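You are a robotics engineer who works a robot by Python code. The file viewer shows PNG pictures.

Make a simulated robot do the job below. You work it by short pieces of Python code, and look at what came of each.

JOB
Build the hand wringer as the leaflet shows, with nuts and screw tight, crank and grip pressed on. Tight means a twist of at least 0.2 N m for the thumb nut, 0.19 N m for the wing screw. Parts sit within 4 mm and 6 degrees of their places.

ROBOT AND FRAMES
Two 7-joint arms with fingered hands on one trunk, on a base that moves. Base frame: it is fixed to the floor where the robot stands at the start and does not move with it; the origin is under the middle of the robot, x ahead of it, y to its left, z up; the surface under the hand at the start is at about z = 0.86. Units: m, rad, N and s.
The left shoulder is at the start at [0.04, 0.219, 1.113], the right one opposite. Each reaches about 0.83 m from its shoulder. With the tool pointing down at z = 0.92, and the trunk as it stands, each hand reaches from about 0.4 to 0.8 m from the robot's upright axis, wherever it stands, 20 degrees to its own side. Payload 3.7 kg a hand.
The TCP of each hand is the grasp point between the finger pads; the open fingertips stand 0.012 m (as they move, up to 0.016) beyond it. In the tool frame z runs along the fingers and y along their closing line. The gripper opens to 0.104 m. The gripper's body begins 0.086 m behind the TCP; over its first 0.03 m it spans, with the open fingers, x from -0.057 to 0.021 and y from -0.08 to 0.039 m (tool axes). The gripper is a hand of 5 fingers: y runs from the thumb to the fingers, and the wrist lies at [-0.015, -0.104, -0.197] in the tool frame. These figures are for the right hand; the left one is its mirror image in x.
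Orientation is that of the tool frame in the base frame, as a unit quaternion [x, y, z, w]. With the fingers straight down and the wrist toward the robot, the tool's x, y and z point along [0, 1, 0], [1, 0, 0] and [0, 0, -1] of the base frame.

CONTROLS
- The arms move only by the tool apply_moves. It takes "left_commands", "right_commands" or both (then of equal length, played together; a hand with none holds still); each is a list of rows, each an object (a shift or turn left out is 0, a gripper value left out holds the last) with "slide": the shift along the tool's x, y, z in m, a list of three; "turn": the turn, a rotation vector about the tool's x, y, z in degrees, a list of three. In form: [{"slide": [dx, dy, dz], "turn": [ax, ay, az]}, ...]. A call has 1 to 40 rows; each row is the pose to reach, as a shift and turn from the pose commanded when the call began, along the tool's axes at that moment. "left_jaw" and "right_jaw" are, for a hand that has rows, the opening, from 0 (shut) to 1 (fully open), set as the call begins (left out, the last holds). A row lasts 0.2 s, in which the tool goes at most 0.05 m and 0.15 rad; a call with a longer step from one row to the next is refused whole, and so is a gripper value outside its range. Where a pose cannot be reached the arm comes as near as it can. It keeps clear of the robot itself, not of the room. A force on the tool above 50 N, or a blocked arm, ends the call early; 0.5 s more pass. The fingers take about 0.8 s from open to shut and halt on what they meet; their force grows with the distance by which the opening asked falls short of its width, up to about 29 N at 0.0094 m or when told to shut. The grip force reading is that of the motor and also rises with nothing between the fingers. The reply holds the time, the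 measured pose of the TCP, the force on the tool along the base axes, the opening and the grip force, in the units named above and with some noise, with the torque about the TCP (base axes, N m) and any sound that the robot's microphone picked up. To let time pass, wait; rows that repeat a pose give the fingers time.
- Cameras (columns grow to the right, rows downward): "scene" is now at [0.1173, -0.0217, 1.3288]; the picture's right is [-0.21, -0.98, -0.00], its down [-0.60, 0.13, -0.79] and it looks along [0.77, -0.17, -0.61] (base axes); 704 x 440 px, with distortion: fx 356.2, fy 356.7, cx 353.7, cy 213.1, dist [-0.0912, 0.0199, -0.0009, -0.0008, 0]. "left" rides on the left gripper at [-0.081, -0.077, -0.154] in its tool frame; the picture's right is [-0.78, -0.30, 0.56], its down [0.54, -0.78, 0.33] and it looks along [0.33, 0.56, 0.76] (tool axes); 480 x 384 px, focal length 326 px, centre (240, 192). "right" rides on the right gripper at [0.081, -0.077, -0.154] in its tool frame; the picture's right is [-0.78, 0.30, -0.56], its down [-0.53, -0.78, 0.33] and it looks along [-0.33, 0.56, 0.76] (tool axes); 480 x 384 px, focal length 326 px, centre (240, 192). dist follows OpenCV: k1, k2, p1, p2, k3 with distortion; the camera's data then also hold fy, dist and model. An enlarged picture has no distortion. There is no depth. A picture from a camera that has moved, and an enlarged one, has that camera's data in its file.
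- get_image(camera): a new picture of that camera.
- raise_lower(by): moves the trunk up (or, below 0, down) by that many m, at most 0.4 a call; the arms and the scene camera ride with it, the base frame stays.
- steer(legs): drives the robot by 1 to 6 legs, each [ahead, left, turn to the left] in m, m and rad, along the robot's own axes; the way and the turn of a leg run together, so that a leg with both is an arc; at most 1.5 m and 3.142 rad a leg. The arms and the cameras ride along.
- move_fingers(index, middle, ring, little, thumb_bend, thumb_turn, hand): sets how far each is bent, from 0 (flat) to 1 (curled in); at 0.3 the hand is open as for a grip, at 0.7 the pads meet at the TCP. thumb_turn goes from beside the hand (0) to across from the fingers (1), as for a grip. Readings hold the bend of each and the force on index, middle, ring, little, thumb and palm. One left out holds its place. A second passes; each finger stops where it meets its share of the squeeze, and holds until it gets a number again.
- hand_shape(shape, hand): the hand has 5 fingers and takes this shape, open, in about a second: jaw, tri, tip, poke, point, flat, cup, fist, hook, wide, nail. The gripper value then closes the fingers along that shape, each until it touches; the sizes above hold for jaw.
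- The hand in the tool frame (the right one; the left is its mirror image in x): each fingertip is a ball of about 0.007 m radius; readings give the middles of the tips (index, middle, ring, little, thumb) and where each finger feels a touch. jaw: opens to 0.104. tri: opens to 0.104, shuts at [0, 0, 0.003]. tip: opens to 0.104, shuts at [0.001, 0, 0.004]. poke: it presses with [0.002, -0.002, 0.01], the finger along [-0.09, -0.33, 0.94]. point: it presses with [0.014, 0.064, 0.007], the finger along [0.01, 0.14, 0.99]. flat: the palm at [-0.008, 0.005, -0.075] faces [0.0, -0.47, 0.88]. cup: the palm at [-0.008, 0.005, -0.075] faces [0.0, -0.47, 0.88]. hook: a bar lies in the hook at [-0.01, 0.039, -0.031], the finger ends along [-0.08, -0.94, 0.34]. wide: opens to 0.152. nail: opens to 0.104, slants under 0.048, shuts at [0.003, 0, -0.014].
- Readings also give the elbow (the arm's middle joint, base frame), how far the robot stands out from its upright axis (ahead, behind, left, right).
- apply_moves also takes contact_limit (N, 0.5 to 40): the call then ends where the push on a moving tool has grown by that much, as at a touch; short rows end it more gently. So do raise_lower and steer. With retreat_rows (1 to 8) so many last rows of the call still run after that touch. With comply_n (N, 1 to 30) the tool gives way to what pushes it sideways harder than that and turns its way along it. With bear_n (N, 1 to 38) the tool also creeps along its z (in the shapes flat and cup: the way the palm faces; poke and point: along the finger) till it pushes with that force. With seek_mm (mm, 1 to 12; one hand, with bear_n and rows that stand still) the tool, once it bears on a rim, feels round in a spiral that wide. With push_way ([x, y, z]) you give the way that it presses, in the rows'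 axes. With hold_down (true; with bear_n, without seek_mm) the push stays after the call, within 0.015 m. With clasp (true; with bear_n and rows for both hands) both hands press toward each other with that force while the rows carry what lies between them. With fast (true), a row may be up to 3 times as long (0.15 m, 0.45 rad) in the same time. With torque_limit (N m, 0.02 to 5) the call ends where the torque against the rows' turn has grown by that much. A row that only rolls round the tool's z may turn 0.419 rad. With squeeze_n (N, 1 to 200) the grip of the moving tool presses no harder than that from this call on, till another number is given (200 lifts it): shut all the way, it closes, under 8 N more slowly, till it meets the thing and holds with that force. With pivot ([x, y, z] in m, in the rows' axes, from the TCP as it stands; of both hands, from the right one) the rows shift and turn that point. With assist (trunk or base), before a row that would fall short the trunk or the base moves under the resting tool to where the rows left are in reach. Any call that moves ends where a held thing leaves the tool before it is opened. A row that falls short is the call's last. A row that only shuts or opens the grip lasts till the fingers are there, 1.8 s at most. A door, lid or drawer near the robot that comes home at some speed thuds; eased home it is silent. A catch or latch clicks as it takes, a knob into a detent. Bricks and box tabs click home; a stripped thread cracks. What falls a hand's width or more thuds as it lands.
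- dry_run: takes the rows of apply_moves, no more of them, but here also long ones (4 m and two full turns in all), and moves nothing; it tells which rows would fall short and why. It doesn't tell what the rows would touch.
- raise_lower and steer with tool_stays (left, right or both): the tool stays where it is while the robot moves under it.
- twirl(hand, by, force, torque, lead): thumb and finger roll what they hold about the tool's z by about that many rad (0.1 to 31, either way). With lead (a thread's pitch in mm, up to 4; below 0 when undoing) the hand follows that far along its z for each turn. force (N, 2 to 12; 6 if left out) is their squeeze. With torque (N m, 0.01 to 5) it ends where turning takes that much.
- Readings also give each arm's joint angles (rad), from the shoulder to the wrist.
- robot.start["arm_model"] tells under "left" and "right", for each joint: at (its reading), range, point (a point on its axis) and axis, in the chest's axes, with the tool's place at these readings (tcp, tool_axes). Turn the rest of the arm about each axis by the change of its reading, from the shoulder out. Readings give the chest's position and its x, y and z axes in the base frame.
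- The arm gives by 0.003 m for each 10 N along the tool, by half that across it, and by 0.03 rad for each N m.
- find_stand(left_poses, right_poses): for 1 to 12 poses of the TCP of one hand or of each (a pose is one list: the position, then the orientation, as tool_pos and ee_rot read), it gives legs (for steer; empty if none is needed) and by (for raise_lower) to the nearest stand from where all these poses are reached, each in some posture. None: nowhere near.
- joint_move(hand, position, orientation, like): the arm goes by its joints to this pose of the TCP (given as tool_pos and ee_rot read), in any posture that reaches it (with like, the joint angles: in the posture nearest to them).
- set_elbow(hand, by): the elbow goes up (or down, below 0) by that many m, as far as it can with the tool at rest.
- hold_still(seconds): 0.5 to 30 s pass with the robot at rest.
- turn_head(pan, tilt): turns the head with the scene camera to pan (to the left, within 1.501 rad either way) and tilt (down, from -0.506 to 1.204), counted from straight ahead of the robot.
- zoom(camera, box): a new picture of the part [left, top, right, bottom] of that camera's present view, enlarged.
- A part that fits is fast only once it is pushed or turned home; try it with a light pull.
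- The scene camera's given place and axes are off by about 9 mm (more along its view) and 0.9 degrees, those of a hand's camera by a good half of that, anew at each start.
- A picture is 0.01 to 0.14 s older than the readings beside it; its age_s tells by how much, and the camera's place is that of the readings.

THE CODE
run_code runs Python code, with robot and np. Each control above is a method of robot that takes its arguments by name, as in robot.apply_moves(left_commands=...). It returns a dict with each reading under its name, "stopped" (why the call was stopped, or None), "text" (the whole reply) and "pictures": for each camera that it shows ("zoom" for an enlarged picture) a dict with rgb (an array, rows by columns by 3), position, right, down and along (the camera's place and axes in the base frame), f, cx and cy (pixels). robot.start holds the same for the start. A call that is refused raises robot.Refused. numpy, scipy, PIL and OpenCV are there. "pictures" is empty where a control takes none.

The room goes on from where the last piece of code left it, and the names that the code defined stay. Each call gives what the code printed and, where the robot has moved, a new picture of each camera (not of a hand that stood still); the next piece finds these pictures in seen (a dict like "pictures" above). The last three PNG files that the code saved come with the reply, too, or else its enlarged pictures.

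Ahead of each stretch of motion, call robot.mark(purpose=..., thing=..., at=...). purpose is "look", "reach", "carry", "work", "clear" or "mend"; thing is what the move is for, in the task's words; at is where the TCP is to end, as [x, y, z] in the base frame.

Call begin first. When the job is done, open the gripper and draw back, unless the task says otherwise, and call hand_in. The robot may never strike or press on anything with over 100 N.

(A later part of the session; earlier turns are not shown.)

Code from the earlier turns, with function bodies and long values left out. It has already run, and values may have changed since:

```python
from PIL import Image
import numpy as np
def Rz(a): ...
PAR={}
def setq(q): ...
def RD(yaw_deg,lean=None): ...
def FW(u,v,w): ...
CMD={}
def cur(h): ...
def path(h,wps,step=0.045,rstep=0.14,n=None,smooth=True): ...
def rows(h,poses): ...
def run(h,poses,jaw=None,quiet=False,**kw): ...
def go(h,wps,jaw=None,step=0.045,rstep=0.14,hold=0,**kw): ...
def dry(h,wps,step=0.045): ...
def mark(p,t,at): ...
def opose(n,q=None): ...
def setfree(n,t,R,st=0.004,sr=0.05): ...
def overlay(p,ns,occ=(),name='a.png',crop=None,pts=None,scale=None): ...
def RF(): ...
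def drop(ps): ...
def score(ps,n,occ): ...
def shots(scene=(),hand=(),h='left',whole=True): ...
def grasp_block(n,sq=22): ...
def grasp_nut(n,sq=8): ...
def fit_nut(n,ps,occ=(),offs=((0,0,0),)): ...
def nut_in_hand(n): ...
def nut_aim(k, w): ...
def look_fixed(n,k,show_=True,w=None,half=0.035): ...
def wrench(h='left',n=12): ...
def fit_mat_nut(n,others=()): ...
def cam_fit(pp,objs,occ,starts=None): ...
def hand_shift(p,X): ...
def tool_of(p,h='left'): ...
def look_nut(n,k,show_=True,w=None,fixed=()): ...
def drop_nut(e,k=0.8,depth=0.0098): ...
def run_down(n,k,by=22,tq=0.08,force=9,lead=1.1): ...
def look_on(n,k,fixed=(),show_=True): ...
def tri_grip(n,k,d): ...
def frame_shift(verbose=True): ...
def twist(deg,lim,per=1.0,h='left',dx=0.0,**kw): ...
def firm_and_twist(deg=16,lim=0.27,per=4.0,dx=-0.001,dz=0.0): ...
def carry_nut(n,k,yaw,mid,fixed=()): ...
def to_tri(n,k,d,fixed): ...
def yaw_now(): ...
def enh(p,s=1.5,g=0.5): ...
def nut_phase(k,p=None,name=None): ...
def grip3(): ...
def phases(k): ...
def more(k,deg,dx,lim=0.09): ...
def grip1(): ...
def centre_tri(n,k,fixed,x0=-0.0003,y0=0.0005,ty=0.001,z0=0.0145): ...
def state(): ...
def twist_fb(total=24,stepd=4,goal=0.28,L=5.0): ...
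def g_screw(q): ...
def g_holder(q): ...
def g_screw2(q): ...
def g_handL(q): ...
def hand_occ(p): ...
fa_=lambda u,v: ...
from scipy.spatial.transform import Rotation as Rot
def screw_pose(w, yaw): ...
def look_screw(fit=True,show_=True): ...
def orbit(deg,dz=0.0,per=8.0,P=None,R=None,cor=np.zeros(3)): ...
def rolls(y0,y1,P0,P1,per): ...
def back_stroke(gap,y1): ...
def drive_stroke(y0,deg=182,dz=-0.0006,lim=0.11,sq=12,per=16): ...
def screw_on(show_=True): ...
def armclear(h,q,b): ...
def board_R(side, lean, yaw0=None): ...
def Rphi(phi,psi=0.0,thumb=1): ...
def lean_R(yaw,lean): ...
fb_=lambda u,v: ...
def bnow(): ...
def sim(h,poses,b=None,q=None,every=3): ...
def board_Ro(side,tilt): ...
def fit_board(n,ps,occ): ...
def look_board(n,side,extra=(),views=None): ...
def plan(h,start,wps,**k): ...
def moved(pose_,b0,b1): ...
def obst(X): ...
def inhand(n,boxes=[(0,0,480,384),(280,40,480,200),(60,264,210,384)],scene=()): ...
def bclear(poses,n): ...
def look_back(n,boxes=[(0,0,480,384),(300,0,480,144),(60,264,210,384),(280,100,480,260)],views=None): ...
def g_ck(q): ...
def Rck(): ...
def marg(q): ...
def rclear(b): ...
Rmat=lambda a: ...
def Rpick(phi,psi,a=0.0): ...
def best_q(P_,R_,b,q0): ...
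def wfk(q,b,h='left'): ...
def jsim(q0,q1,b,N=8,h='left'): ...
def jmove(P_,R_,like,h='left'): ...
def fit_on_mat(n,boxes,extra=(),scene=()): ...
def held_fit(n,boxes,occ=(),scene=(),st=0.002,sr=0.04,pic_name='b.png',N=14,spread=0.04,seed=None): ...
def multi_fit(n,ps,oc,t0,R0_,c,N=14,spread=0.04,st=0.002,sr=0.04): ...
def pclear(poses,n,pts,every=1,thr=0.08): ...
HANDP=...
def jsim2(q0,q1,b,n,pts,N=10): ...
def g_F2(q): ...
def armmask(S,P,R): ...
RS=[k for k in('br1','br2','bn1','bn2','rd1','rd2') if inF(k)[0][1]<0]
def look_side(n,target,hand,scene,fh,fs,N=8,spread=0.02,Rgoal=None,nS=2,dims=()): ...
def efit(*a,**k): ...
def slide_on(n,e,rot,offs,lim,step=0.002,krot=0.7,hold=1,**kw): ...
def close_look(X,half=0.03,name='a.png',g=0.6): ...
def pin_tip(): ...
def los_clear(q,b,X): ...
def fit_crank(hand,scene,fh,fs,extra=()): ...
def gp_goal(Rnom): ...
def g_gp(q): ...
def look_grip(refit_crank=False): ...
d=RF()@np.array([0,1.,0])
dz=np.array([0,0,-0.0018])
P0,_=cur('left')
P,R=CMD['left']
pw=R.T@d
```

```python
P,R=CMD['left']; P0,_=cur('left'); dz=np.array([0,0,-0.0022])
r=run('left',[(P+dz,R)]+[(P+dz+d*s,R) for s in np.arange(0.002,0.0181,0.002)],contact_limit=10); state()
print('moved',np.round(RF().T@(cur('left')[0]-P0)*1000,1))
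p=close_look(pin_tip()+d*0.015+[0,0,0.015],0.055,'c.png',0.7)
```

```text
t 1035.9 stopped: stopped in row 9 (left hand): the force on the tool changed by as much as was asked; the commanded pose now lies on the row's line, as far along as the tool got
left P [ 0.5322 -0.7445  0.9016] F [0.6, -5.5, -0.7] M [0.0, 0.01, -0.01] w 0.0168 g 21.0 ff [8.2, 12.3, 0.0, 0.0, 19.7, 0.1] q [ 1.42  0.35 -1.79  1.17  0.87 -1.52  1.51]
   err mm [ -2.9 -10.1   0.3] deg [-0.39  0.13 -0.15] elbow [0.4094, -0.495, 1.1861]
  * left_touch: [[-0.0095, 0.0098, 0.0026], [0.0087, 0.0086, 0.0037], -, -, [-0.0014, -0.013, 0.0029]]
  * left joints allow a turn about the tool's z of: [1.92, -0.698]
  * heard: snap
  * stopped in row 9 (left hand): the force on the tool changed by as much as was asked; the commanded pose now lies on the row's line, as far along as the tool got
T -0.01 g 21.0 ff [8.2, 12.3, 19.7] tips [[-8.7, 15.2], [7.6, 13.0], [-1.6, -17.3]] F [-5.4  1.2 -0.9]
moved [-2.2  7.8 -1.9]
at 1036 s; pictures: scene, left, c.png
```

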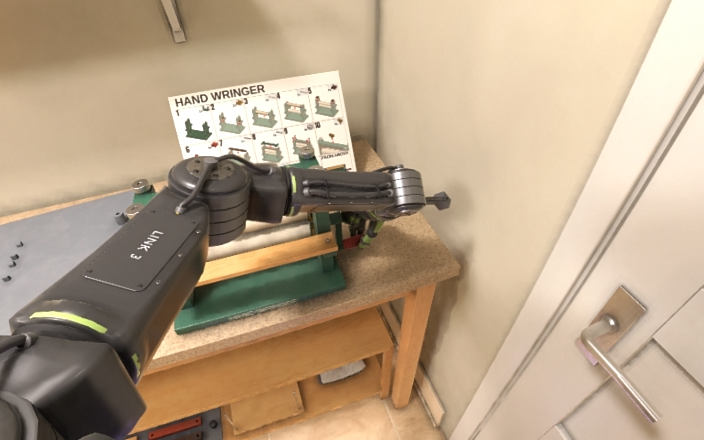

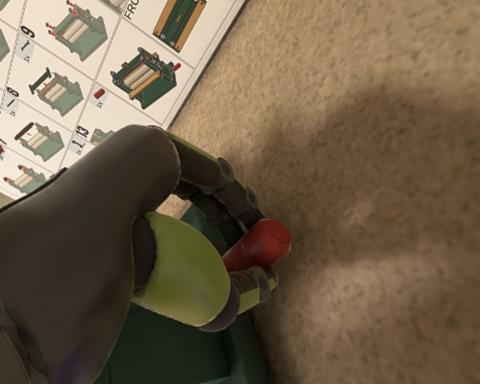

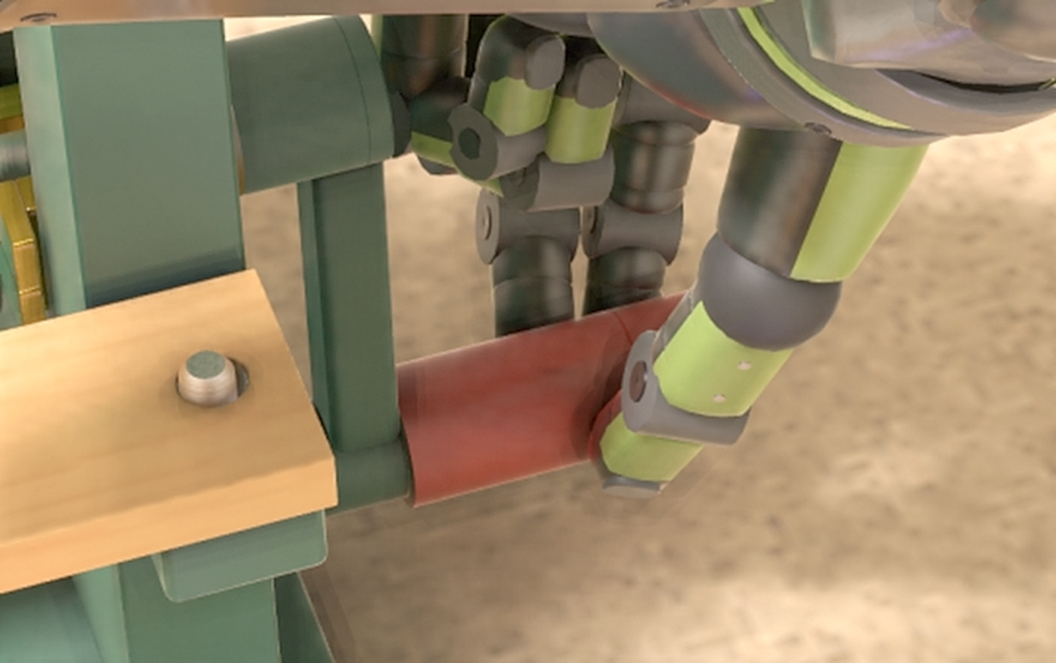

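```python
P,R=CMD['left']; P0,_=cur('left'); mark('work','grip',P-d*0.007)
for s in(0.0045,0.0065,0.008):
    Pn=P-d*s+np.array([0,0,-0.12*s]); r=run('left',[(Pn,R)]*3,quiet=True); F=RF().T@np.array(r['left_mean force']); heard=[l for l in r['text'].split('\n') if 'heard' in l]
    print(s,'mean force uvw',np.round(F,1),'moved',np.round(RF().T@(cur('left')[0]-P0)*1000,1),heard)
    if heard or F[1]>2.4: break
p=close_look(pin_tip()+d*0.015+[0,0,0.015],0.055,'c.png',0.7)
```

```text
0.0045 mean force uvw [-0.   0.2 -2.4] moved [ 1.2 -0.9 -0.3] []
0.0065 mean force uvw [-0.2  3.8 -2.6] moved [ 1.6 -1.4 -0.2] []
at 1037 s; pictures: scene, c.png
```

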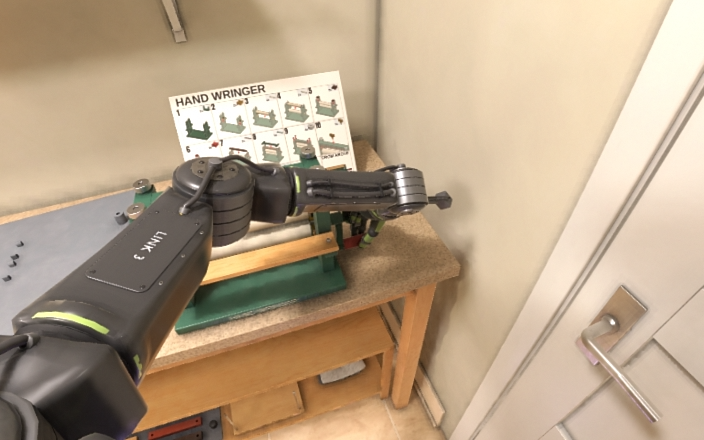

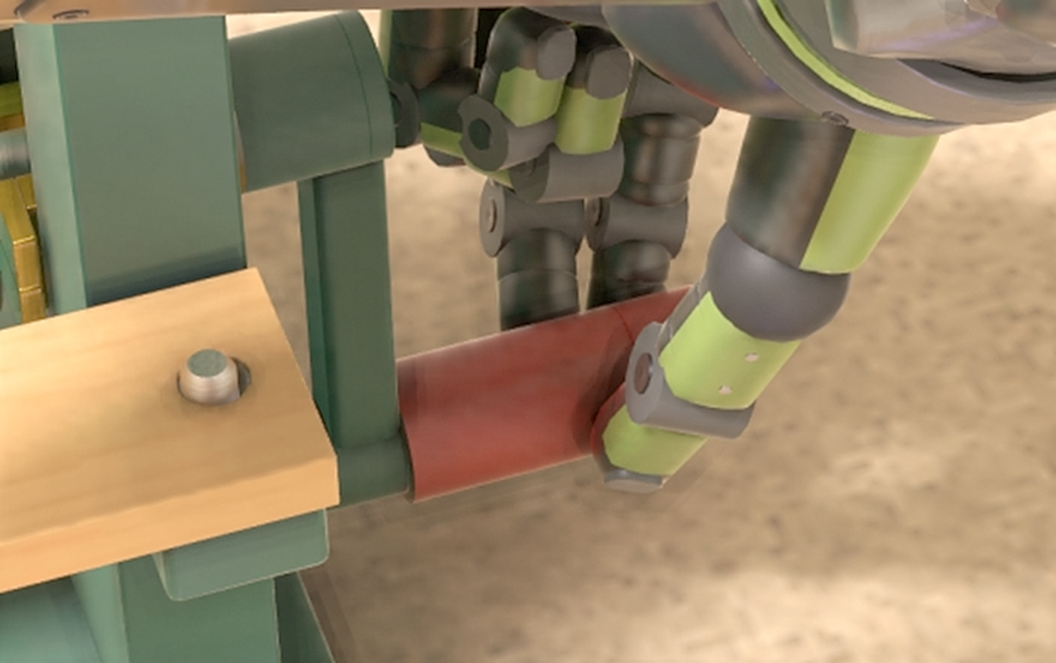

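```python
P,R=CMD['left']; Pq=P+d*0.002+np.array([0,0,-0.001]); mark('clear','grip',Pq-R[:,2]*0.035)
r=run('left',[(Pq,R)],quiet=True); print(r['left_contact_force'],[l for l in r['text'].split('\n') if 'heard' in l])
r=run('left',[(Pq,R)]*2+[(Pq-R[:,2]*s-d*0.1*s,R) for s in(0.008,0.016,0.025,0.035)],jaw=0.42,contact_limit=10); state()
p=close_look(pin_tip()+d*0.015+[0,0,0.015],0.055,'c.png',0.7)
wb=[(FW(-0.045,-0.25,0.125),Rphi(73,0)),(FW(-0.135,-0.215,0.18),Rz(np.radians(-8))@Rphi(76,0)),(FW(-0.145,-0.08,0.22),Rz(np.radians(-20))@Rphi(82,0)),(FW(-0.136,0.04,0.235),RD(-38)),(FW(-0.143,0.15,0.215),RD(-48)),(np.array([0.42,-0.26,1.05]),RD(-52))]
ps=path('left',wb,0.04,0.12); q=sim('left',ps,every=3); HANDP0=HANDP.copy(); HANDP=HANDP0+np.array([[0,0.013*np.sign(y)*(z>-0.045),0] for x,y,z in HANDP0]); pclear(ps,'none',np.zeros((1,3)),2); dry('left',wb)
```

```text
[-0.3, 2.5, -0.8] []
t 1040.7 stopped: None
left P [ 0.5317 -0.7616  0.9352] F [0.8, -0.6, 0.3] M [-0.01, -0.02, 0.01] w 0.0444 g 0.1 ff [0.0, 0.0, 0.1, 0.1, 0.1, 0.1] q [ 1.46  0.31 -1.75  1.12  0.9  -1.57  1.46]
   err mm [1.1 1.2 2. ] deg [ 0.16 -0.01  0.  ] elbow [0.406, -0.5077, 1.1996]
  * left joints allow a turn about the tool's z of: [1.92, -0.698]
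T 0.01 g 0.1 ff [0.0, 0.0, 0.1] tips [[-9.3, 29.6], [7.9, 28.8], [-0.6, -30.3]] F [-0.4  0.9 -0.4]
2 [ 0.45 -0.75  1.01] [ 1.57  0.36 -1.68  1.48  0.98 -1.81  1.61] 0.000 [ 0.41 -0.49  1.24] {'frame': 0.099, 'wall': 0.062}
5 [ 0.4  -0.68  1.06] [ 1.65  0.61 -1.6   2.    1.05 -1.9   1.7 ] 0.000 [ 0.44 -0.42  1.26] {'frame': 0.094}
8 [ 0.4  -0.56  1.09] [ 1.71  1.12 -1.51  2.41  1.1  -1.73  1.47] 0.000 [ 0.43 -0.26  1.26] {}
11 [ 0.42 -0.45  1.09] [ 1.75  1.78 -1.46  2.46  1.36 -1.32  0.77] 0.009 [ 0.31 -0.09  1.23] {}
14 [ 0.42 -0.33  1.07] [ 1.77  2.27 -1.52  2.4   1.61 -1.16  0.05] 0.000 [ 0.17 -0.04  1.2 ] {}
16 [ 0.42 -0.26  1.05] [ 1.8   2.45 -1.57  2.25  1.75 -1.19 -0.37] 0.000 [ 0.11 -0.04  1.18] {}
1 [-0.052 -0.245  0.126] part {} hand {'frame': 0.053}
3 [-0.111 -0.221  0.166] part {'frame': 0.079} hand {'frame': 0.045}
5 [-0.139 -0.166  0.195] part {'frame': 0.078} hand {'frame': 0.035}
7 [-0.143 -0.091  0.215] part {} hand {'frame': 0.041}
9 [-0.14  -0.015  0.228] part {} hand {'frame': 0.063}
11 [-0.138  0.062  0.23 ] part {} hand {'frame': 0.056}
13 [-0.142  0.138  0.216] part {} hand {'frame': 0.035}
15 [-0.147  0.213  0.197] part {} hand {'frame': 0.054}
16 [-0.149  0.25   0.186] part {} hand {}
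left hand would fall short: row 10, 11, 12, 13, 14 (row 10: joint 4 at its end (1 is at the shoulder); short by 0.043 m and 0.105 rad; another posture of the arm reaches the last pose; with assist the robot looks for a place from which the rows are in reach)
left fingertips at the last pose, as now bent (base frame): [[0.432, -0.287, 1.049], [0.445, -0.276, 1.05], [0.436, -0.238, 1.108], [0.444, -0.23, 1.115], [0.402, -0.235, 1.05]]
at 1041 s; pictures: scene, left, c.png
```

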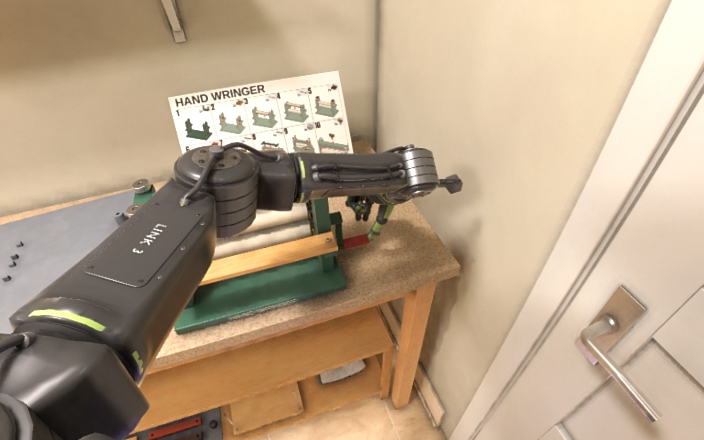

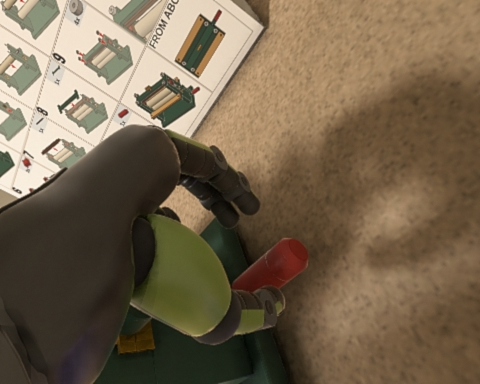

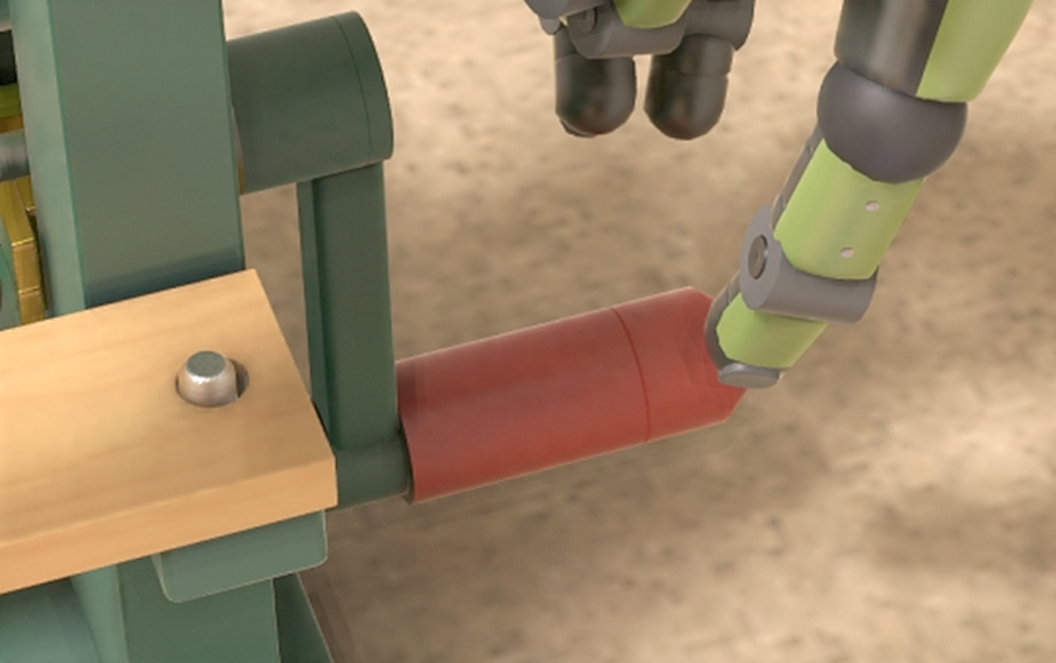

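```python
wb=[(FW(-0.04,-0.252,0.125),Rphi(73,0)),(FW(-0.175,-0.235,0.205),Rz(np.radians(-12))@Rphi(80,5))]
ps=path('left',wb,0.04,0.12); q=sim('left',ps,every=2)
txt=robot.dry_run(left_commands=rows('left',ps))['text']; print(txt)
if 'every row is in reach' in txt:
    mark('clear','grip',wb[-1][0]); r=go('left',wb,jaw=1.0,step=0.035,hold=1)
```

```text
1 [ 0.48 -0.77  0.99] [ 1.54  0.3  -1.7   1.26  0.95 -1.73  1.54] 0.000 [ 0.4  -0.51  1.22] {'frame': 0.079, 'wall': 0.042}
3 [ 0.42 -0.76  1.03] [ 1.6   0.36 -1.66  1.61  0.97 -1.85  1.68] 0.000 [ 0.41 -0.49  1.24] {'wall': 0.067}
5 [ 0.36 -0.74  1.07] [ 1.66  0.36 -1.61  1.87  1.01 -1.96  1.82] 0.000 [ 0.41 -0.49  1.26] {'wall': 0.095}
every row is in reach
left fingertips at the last pose, as now bent (base frame): [[0.386, -0.757, 1.069], [0.39, -0.741, 1.073], [0.352, -0.723, 1.129], [0.353, -0.713, 1.138], [0.331, -0.732, 1.066]]
t 1042.8 stopped: None
left P [ 0.3578 -0.7376  1.0726] F [0.4, -0.3, -0.2] M [0.03, 0.0, -0.01] w 0.1030 g 0.2 ff [0.1, 0.0, 0.0, 0.0, 0.0, 0.0] q [ 1.91  0.34 -1.87  1.92  1.22 -1.75  1.96]
   err mm [-0.6  4.5  3.3] deg [-0.11  0.02  0.23] elbow [0.4013, -0.4936, 1.3346]
  * left joints allow a turn about the tool's z of: [4.363, -1.571]
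at 1043 s; pictures: scene, left
```

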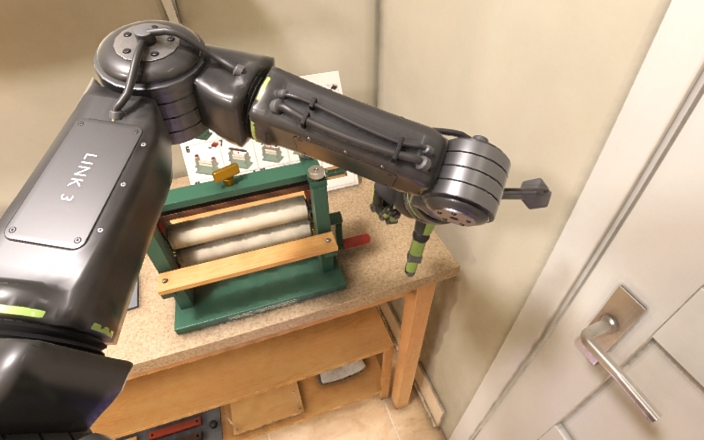

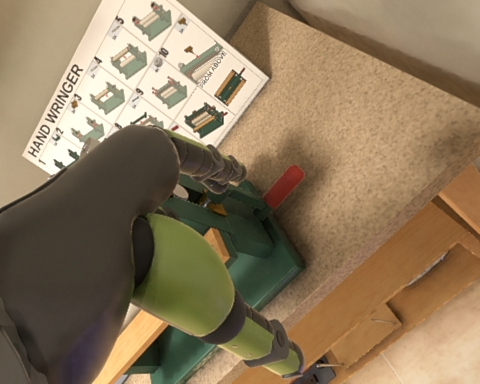

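```python
t,Ro=opose('ck'); setfree('gp',t+Ro@np.array([0,-PAR['kL'],PAR['kh']]),Ro)
ps=shots(scene=[(FW(0,-0.05,0.12),0.19),(FW(-0.01,-0.19,0.07),0.065),(FW(-0.05,-0.13,0.04),0.06)],hand=[(170,140,330,268)]); setq(PAR)
S=ps[:3]; Hc=ps[3:]; P,R=tool_of(Hc[0]); hand_occ(Hc[0]); ALL=['F','beam','bar','rol1','rol2','bd1','bd2','ck','gp']+RS; armmask(S,P,R)
print('cam',cam_fit(S,['F','bd1','F2','beam'],ALL),np.round(RF().T@(hand_shift(S[0],FW(0,0,0.1))-FW(0,0,0.1))*1000,1))
setfree('ck',t,Ro,np.array([0.0002,0.002,0.0002]),np.array([0.003,0.04,0.003])); efit([(p,['ck'],ALL) for p in S],['ck_d*'],rads=(0.002,0.001,0.0005),verbose=False); t,Ro=opose('ck')
print('crank',np.round(RF().T@(t-FW(0,0,0)),4),np.round(np.degrees(RF().T@Rot.from_matrix(Ro@Rck().T).as_rotvec()),2),score(S,'ck',ALL))
g0=t+Ro@np.array([0,-PAR['kL'],PAR['kh']]); setfree('gp',g0,Ro,np.array([0.0005,0.003,0.0005]),0.01); efit([(p,['gp'],ALL) for p in S],['gp_d*'],rads=(0.002,0.001,0.0005),verbose=False)
print('grip from boss face mm',np.round(RF().T@(opose('gp')[0]-g0)*1000,1),'axis',np.round(RF().T@opose('gp')[1][:,2],3),score(S,'gp',ALL))
for p in ps: p.pop('mask',None)
overlay(S[0],ALL,[],name='a.png',scale=2); overlay(S[1],ALL,[],name='b.png',scale=1.5); Image.fromarray((255*(np.asarray(Hc[0]['rgb'])/255.)**0.6).astype('uint8')).resize((960,768),Image.LANCZOS).save('c.png'); drop(ps)
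```

```text
cam 0.9050328034472543 [ 0.8  0.  -0.1]
crank [-0.0009 -0.1609  0.1135] [-0.11 -0.86  0.01] 0.7892050779859694
grip from boss face mm [-0.  -0.6 -0.1] axis [ 0.    -1.     0.002] 0.768366277246947
at 1043 s; pictures: a.png, b.png, c.png
```

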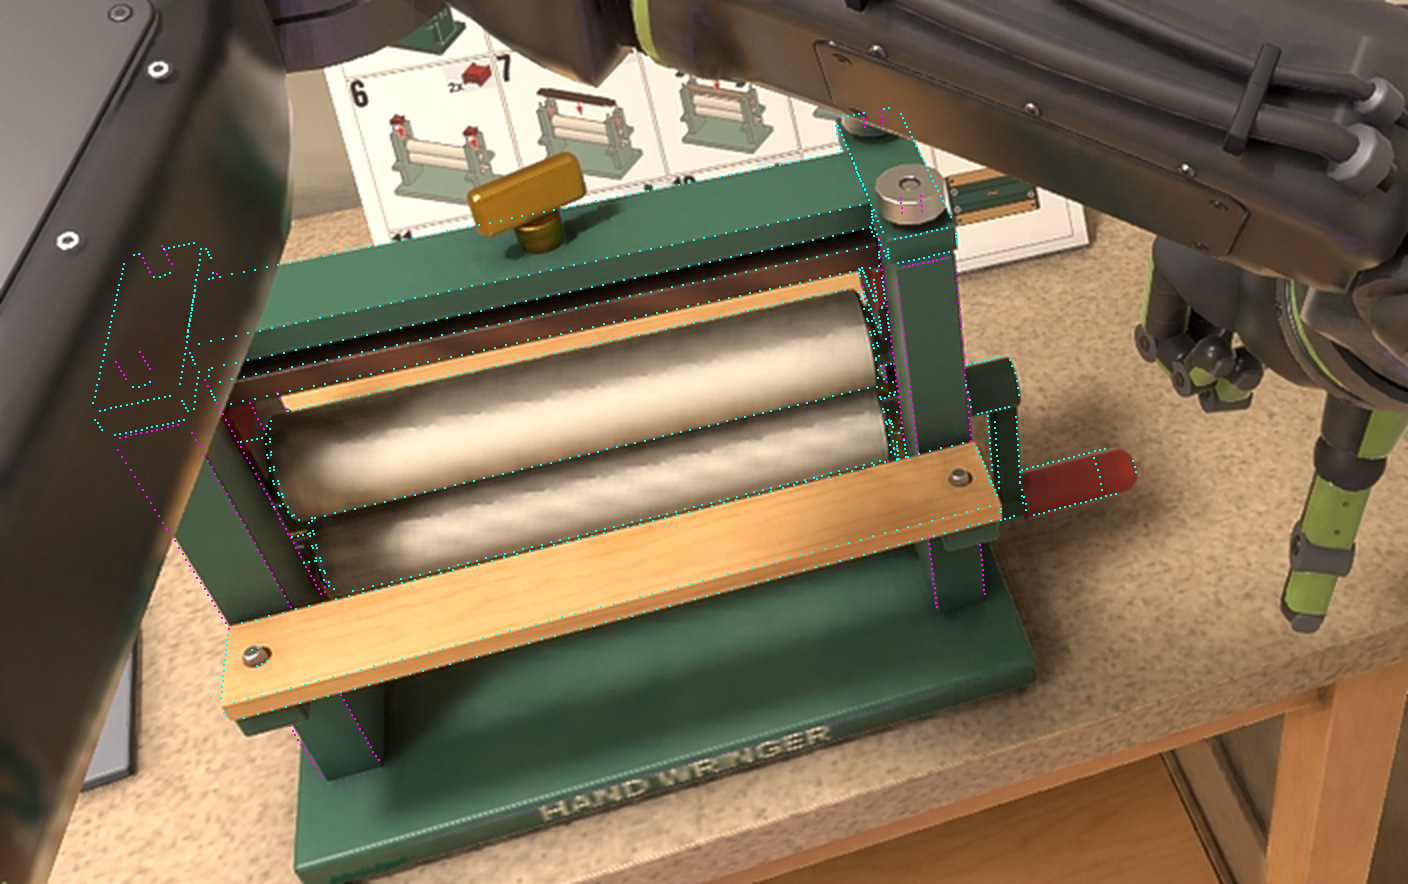

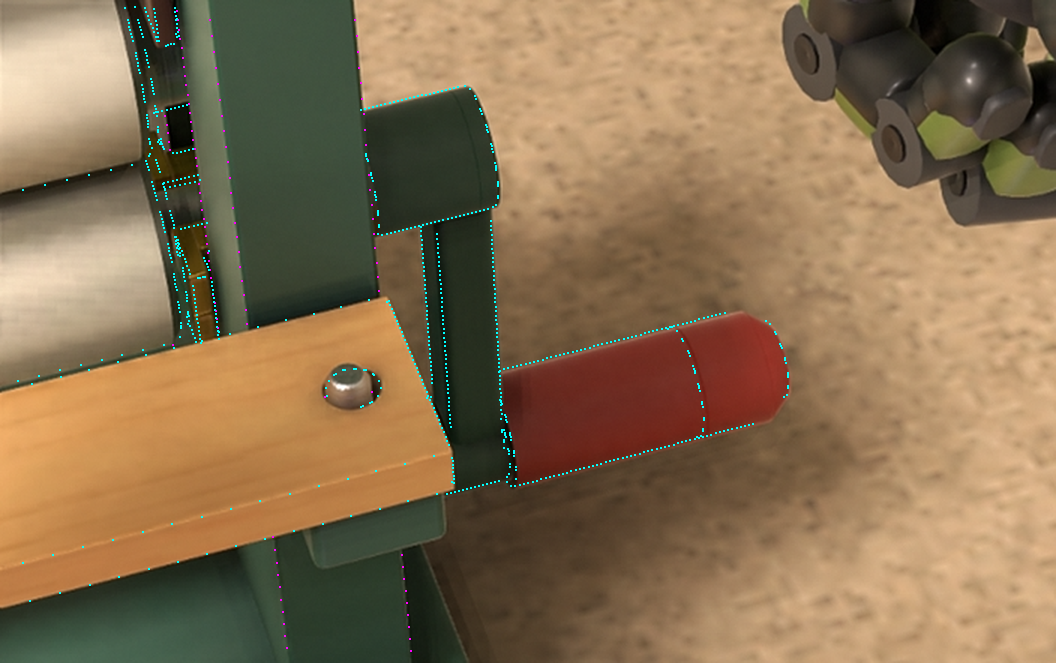

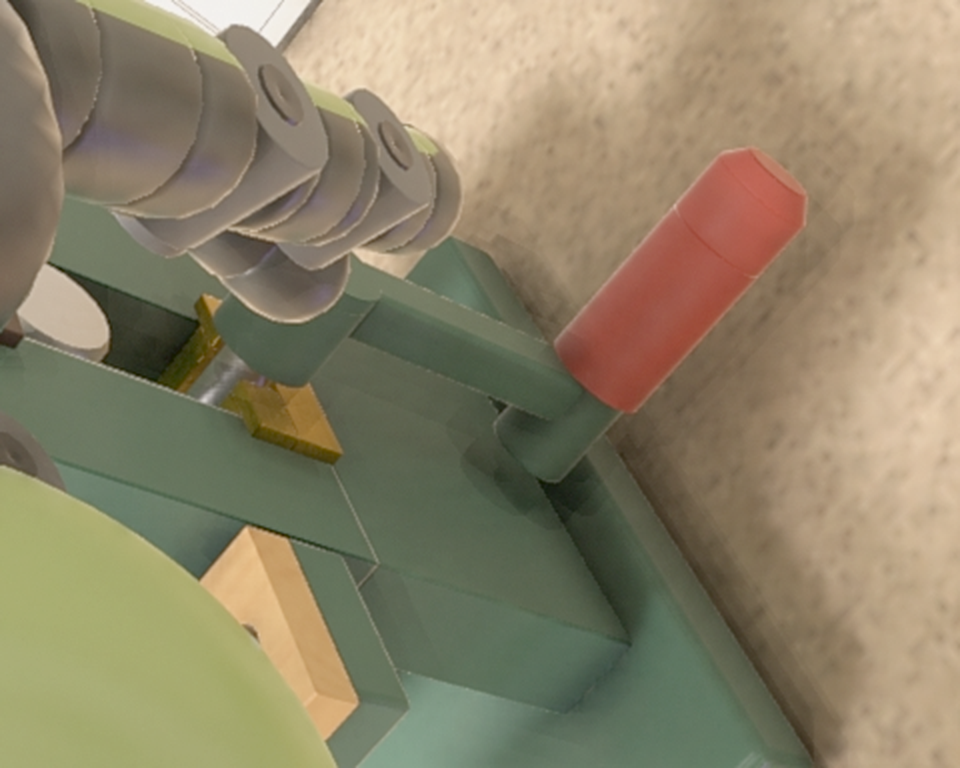

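Request:
hand_in()

```text
Handed in.
```

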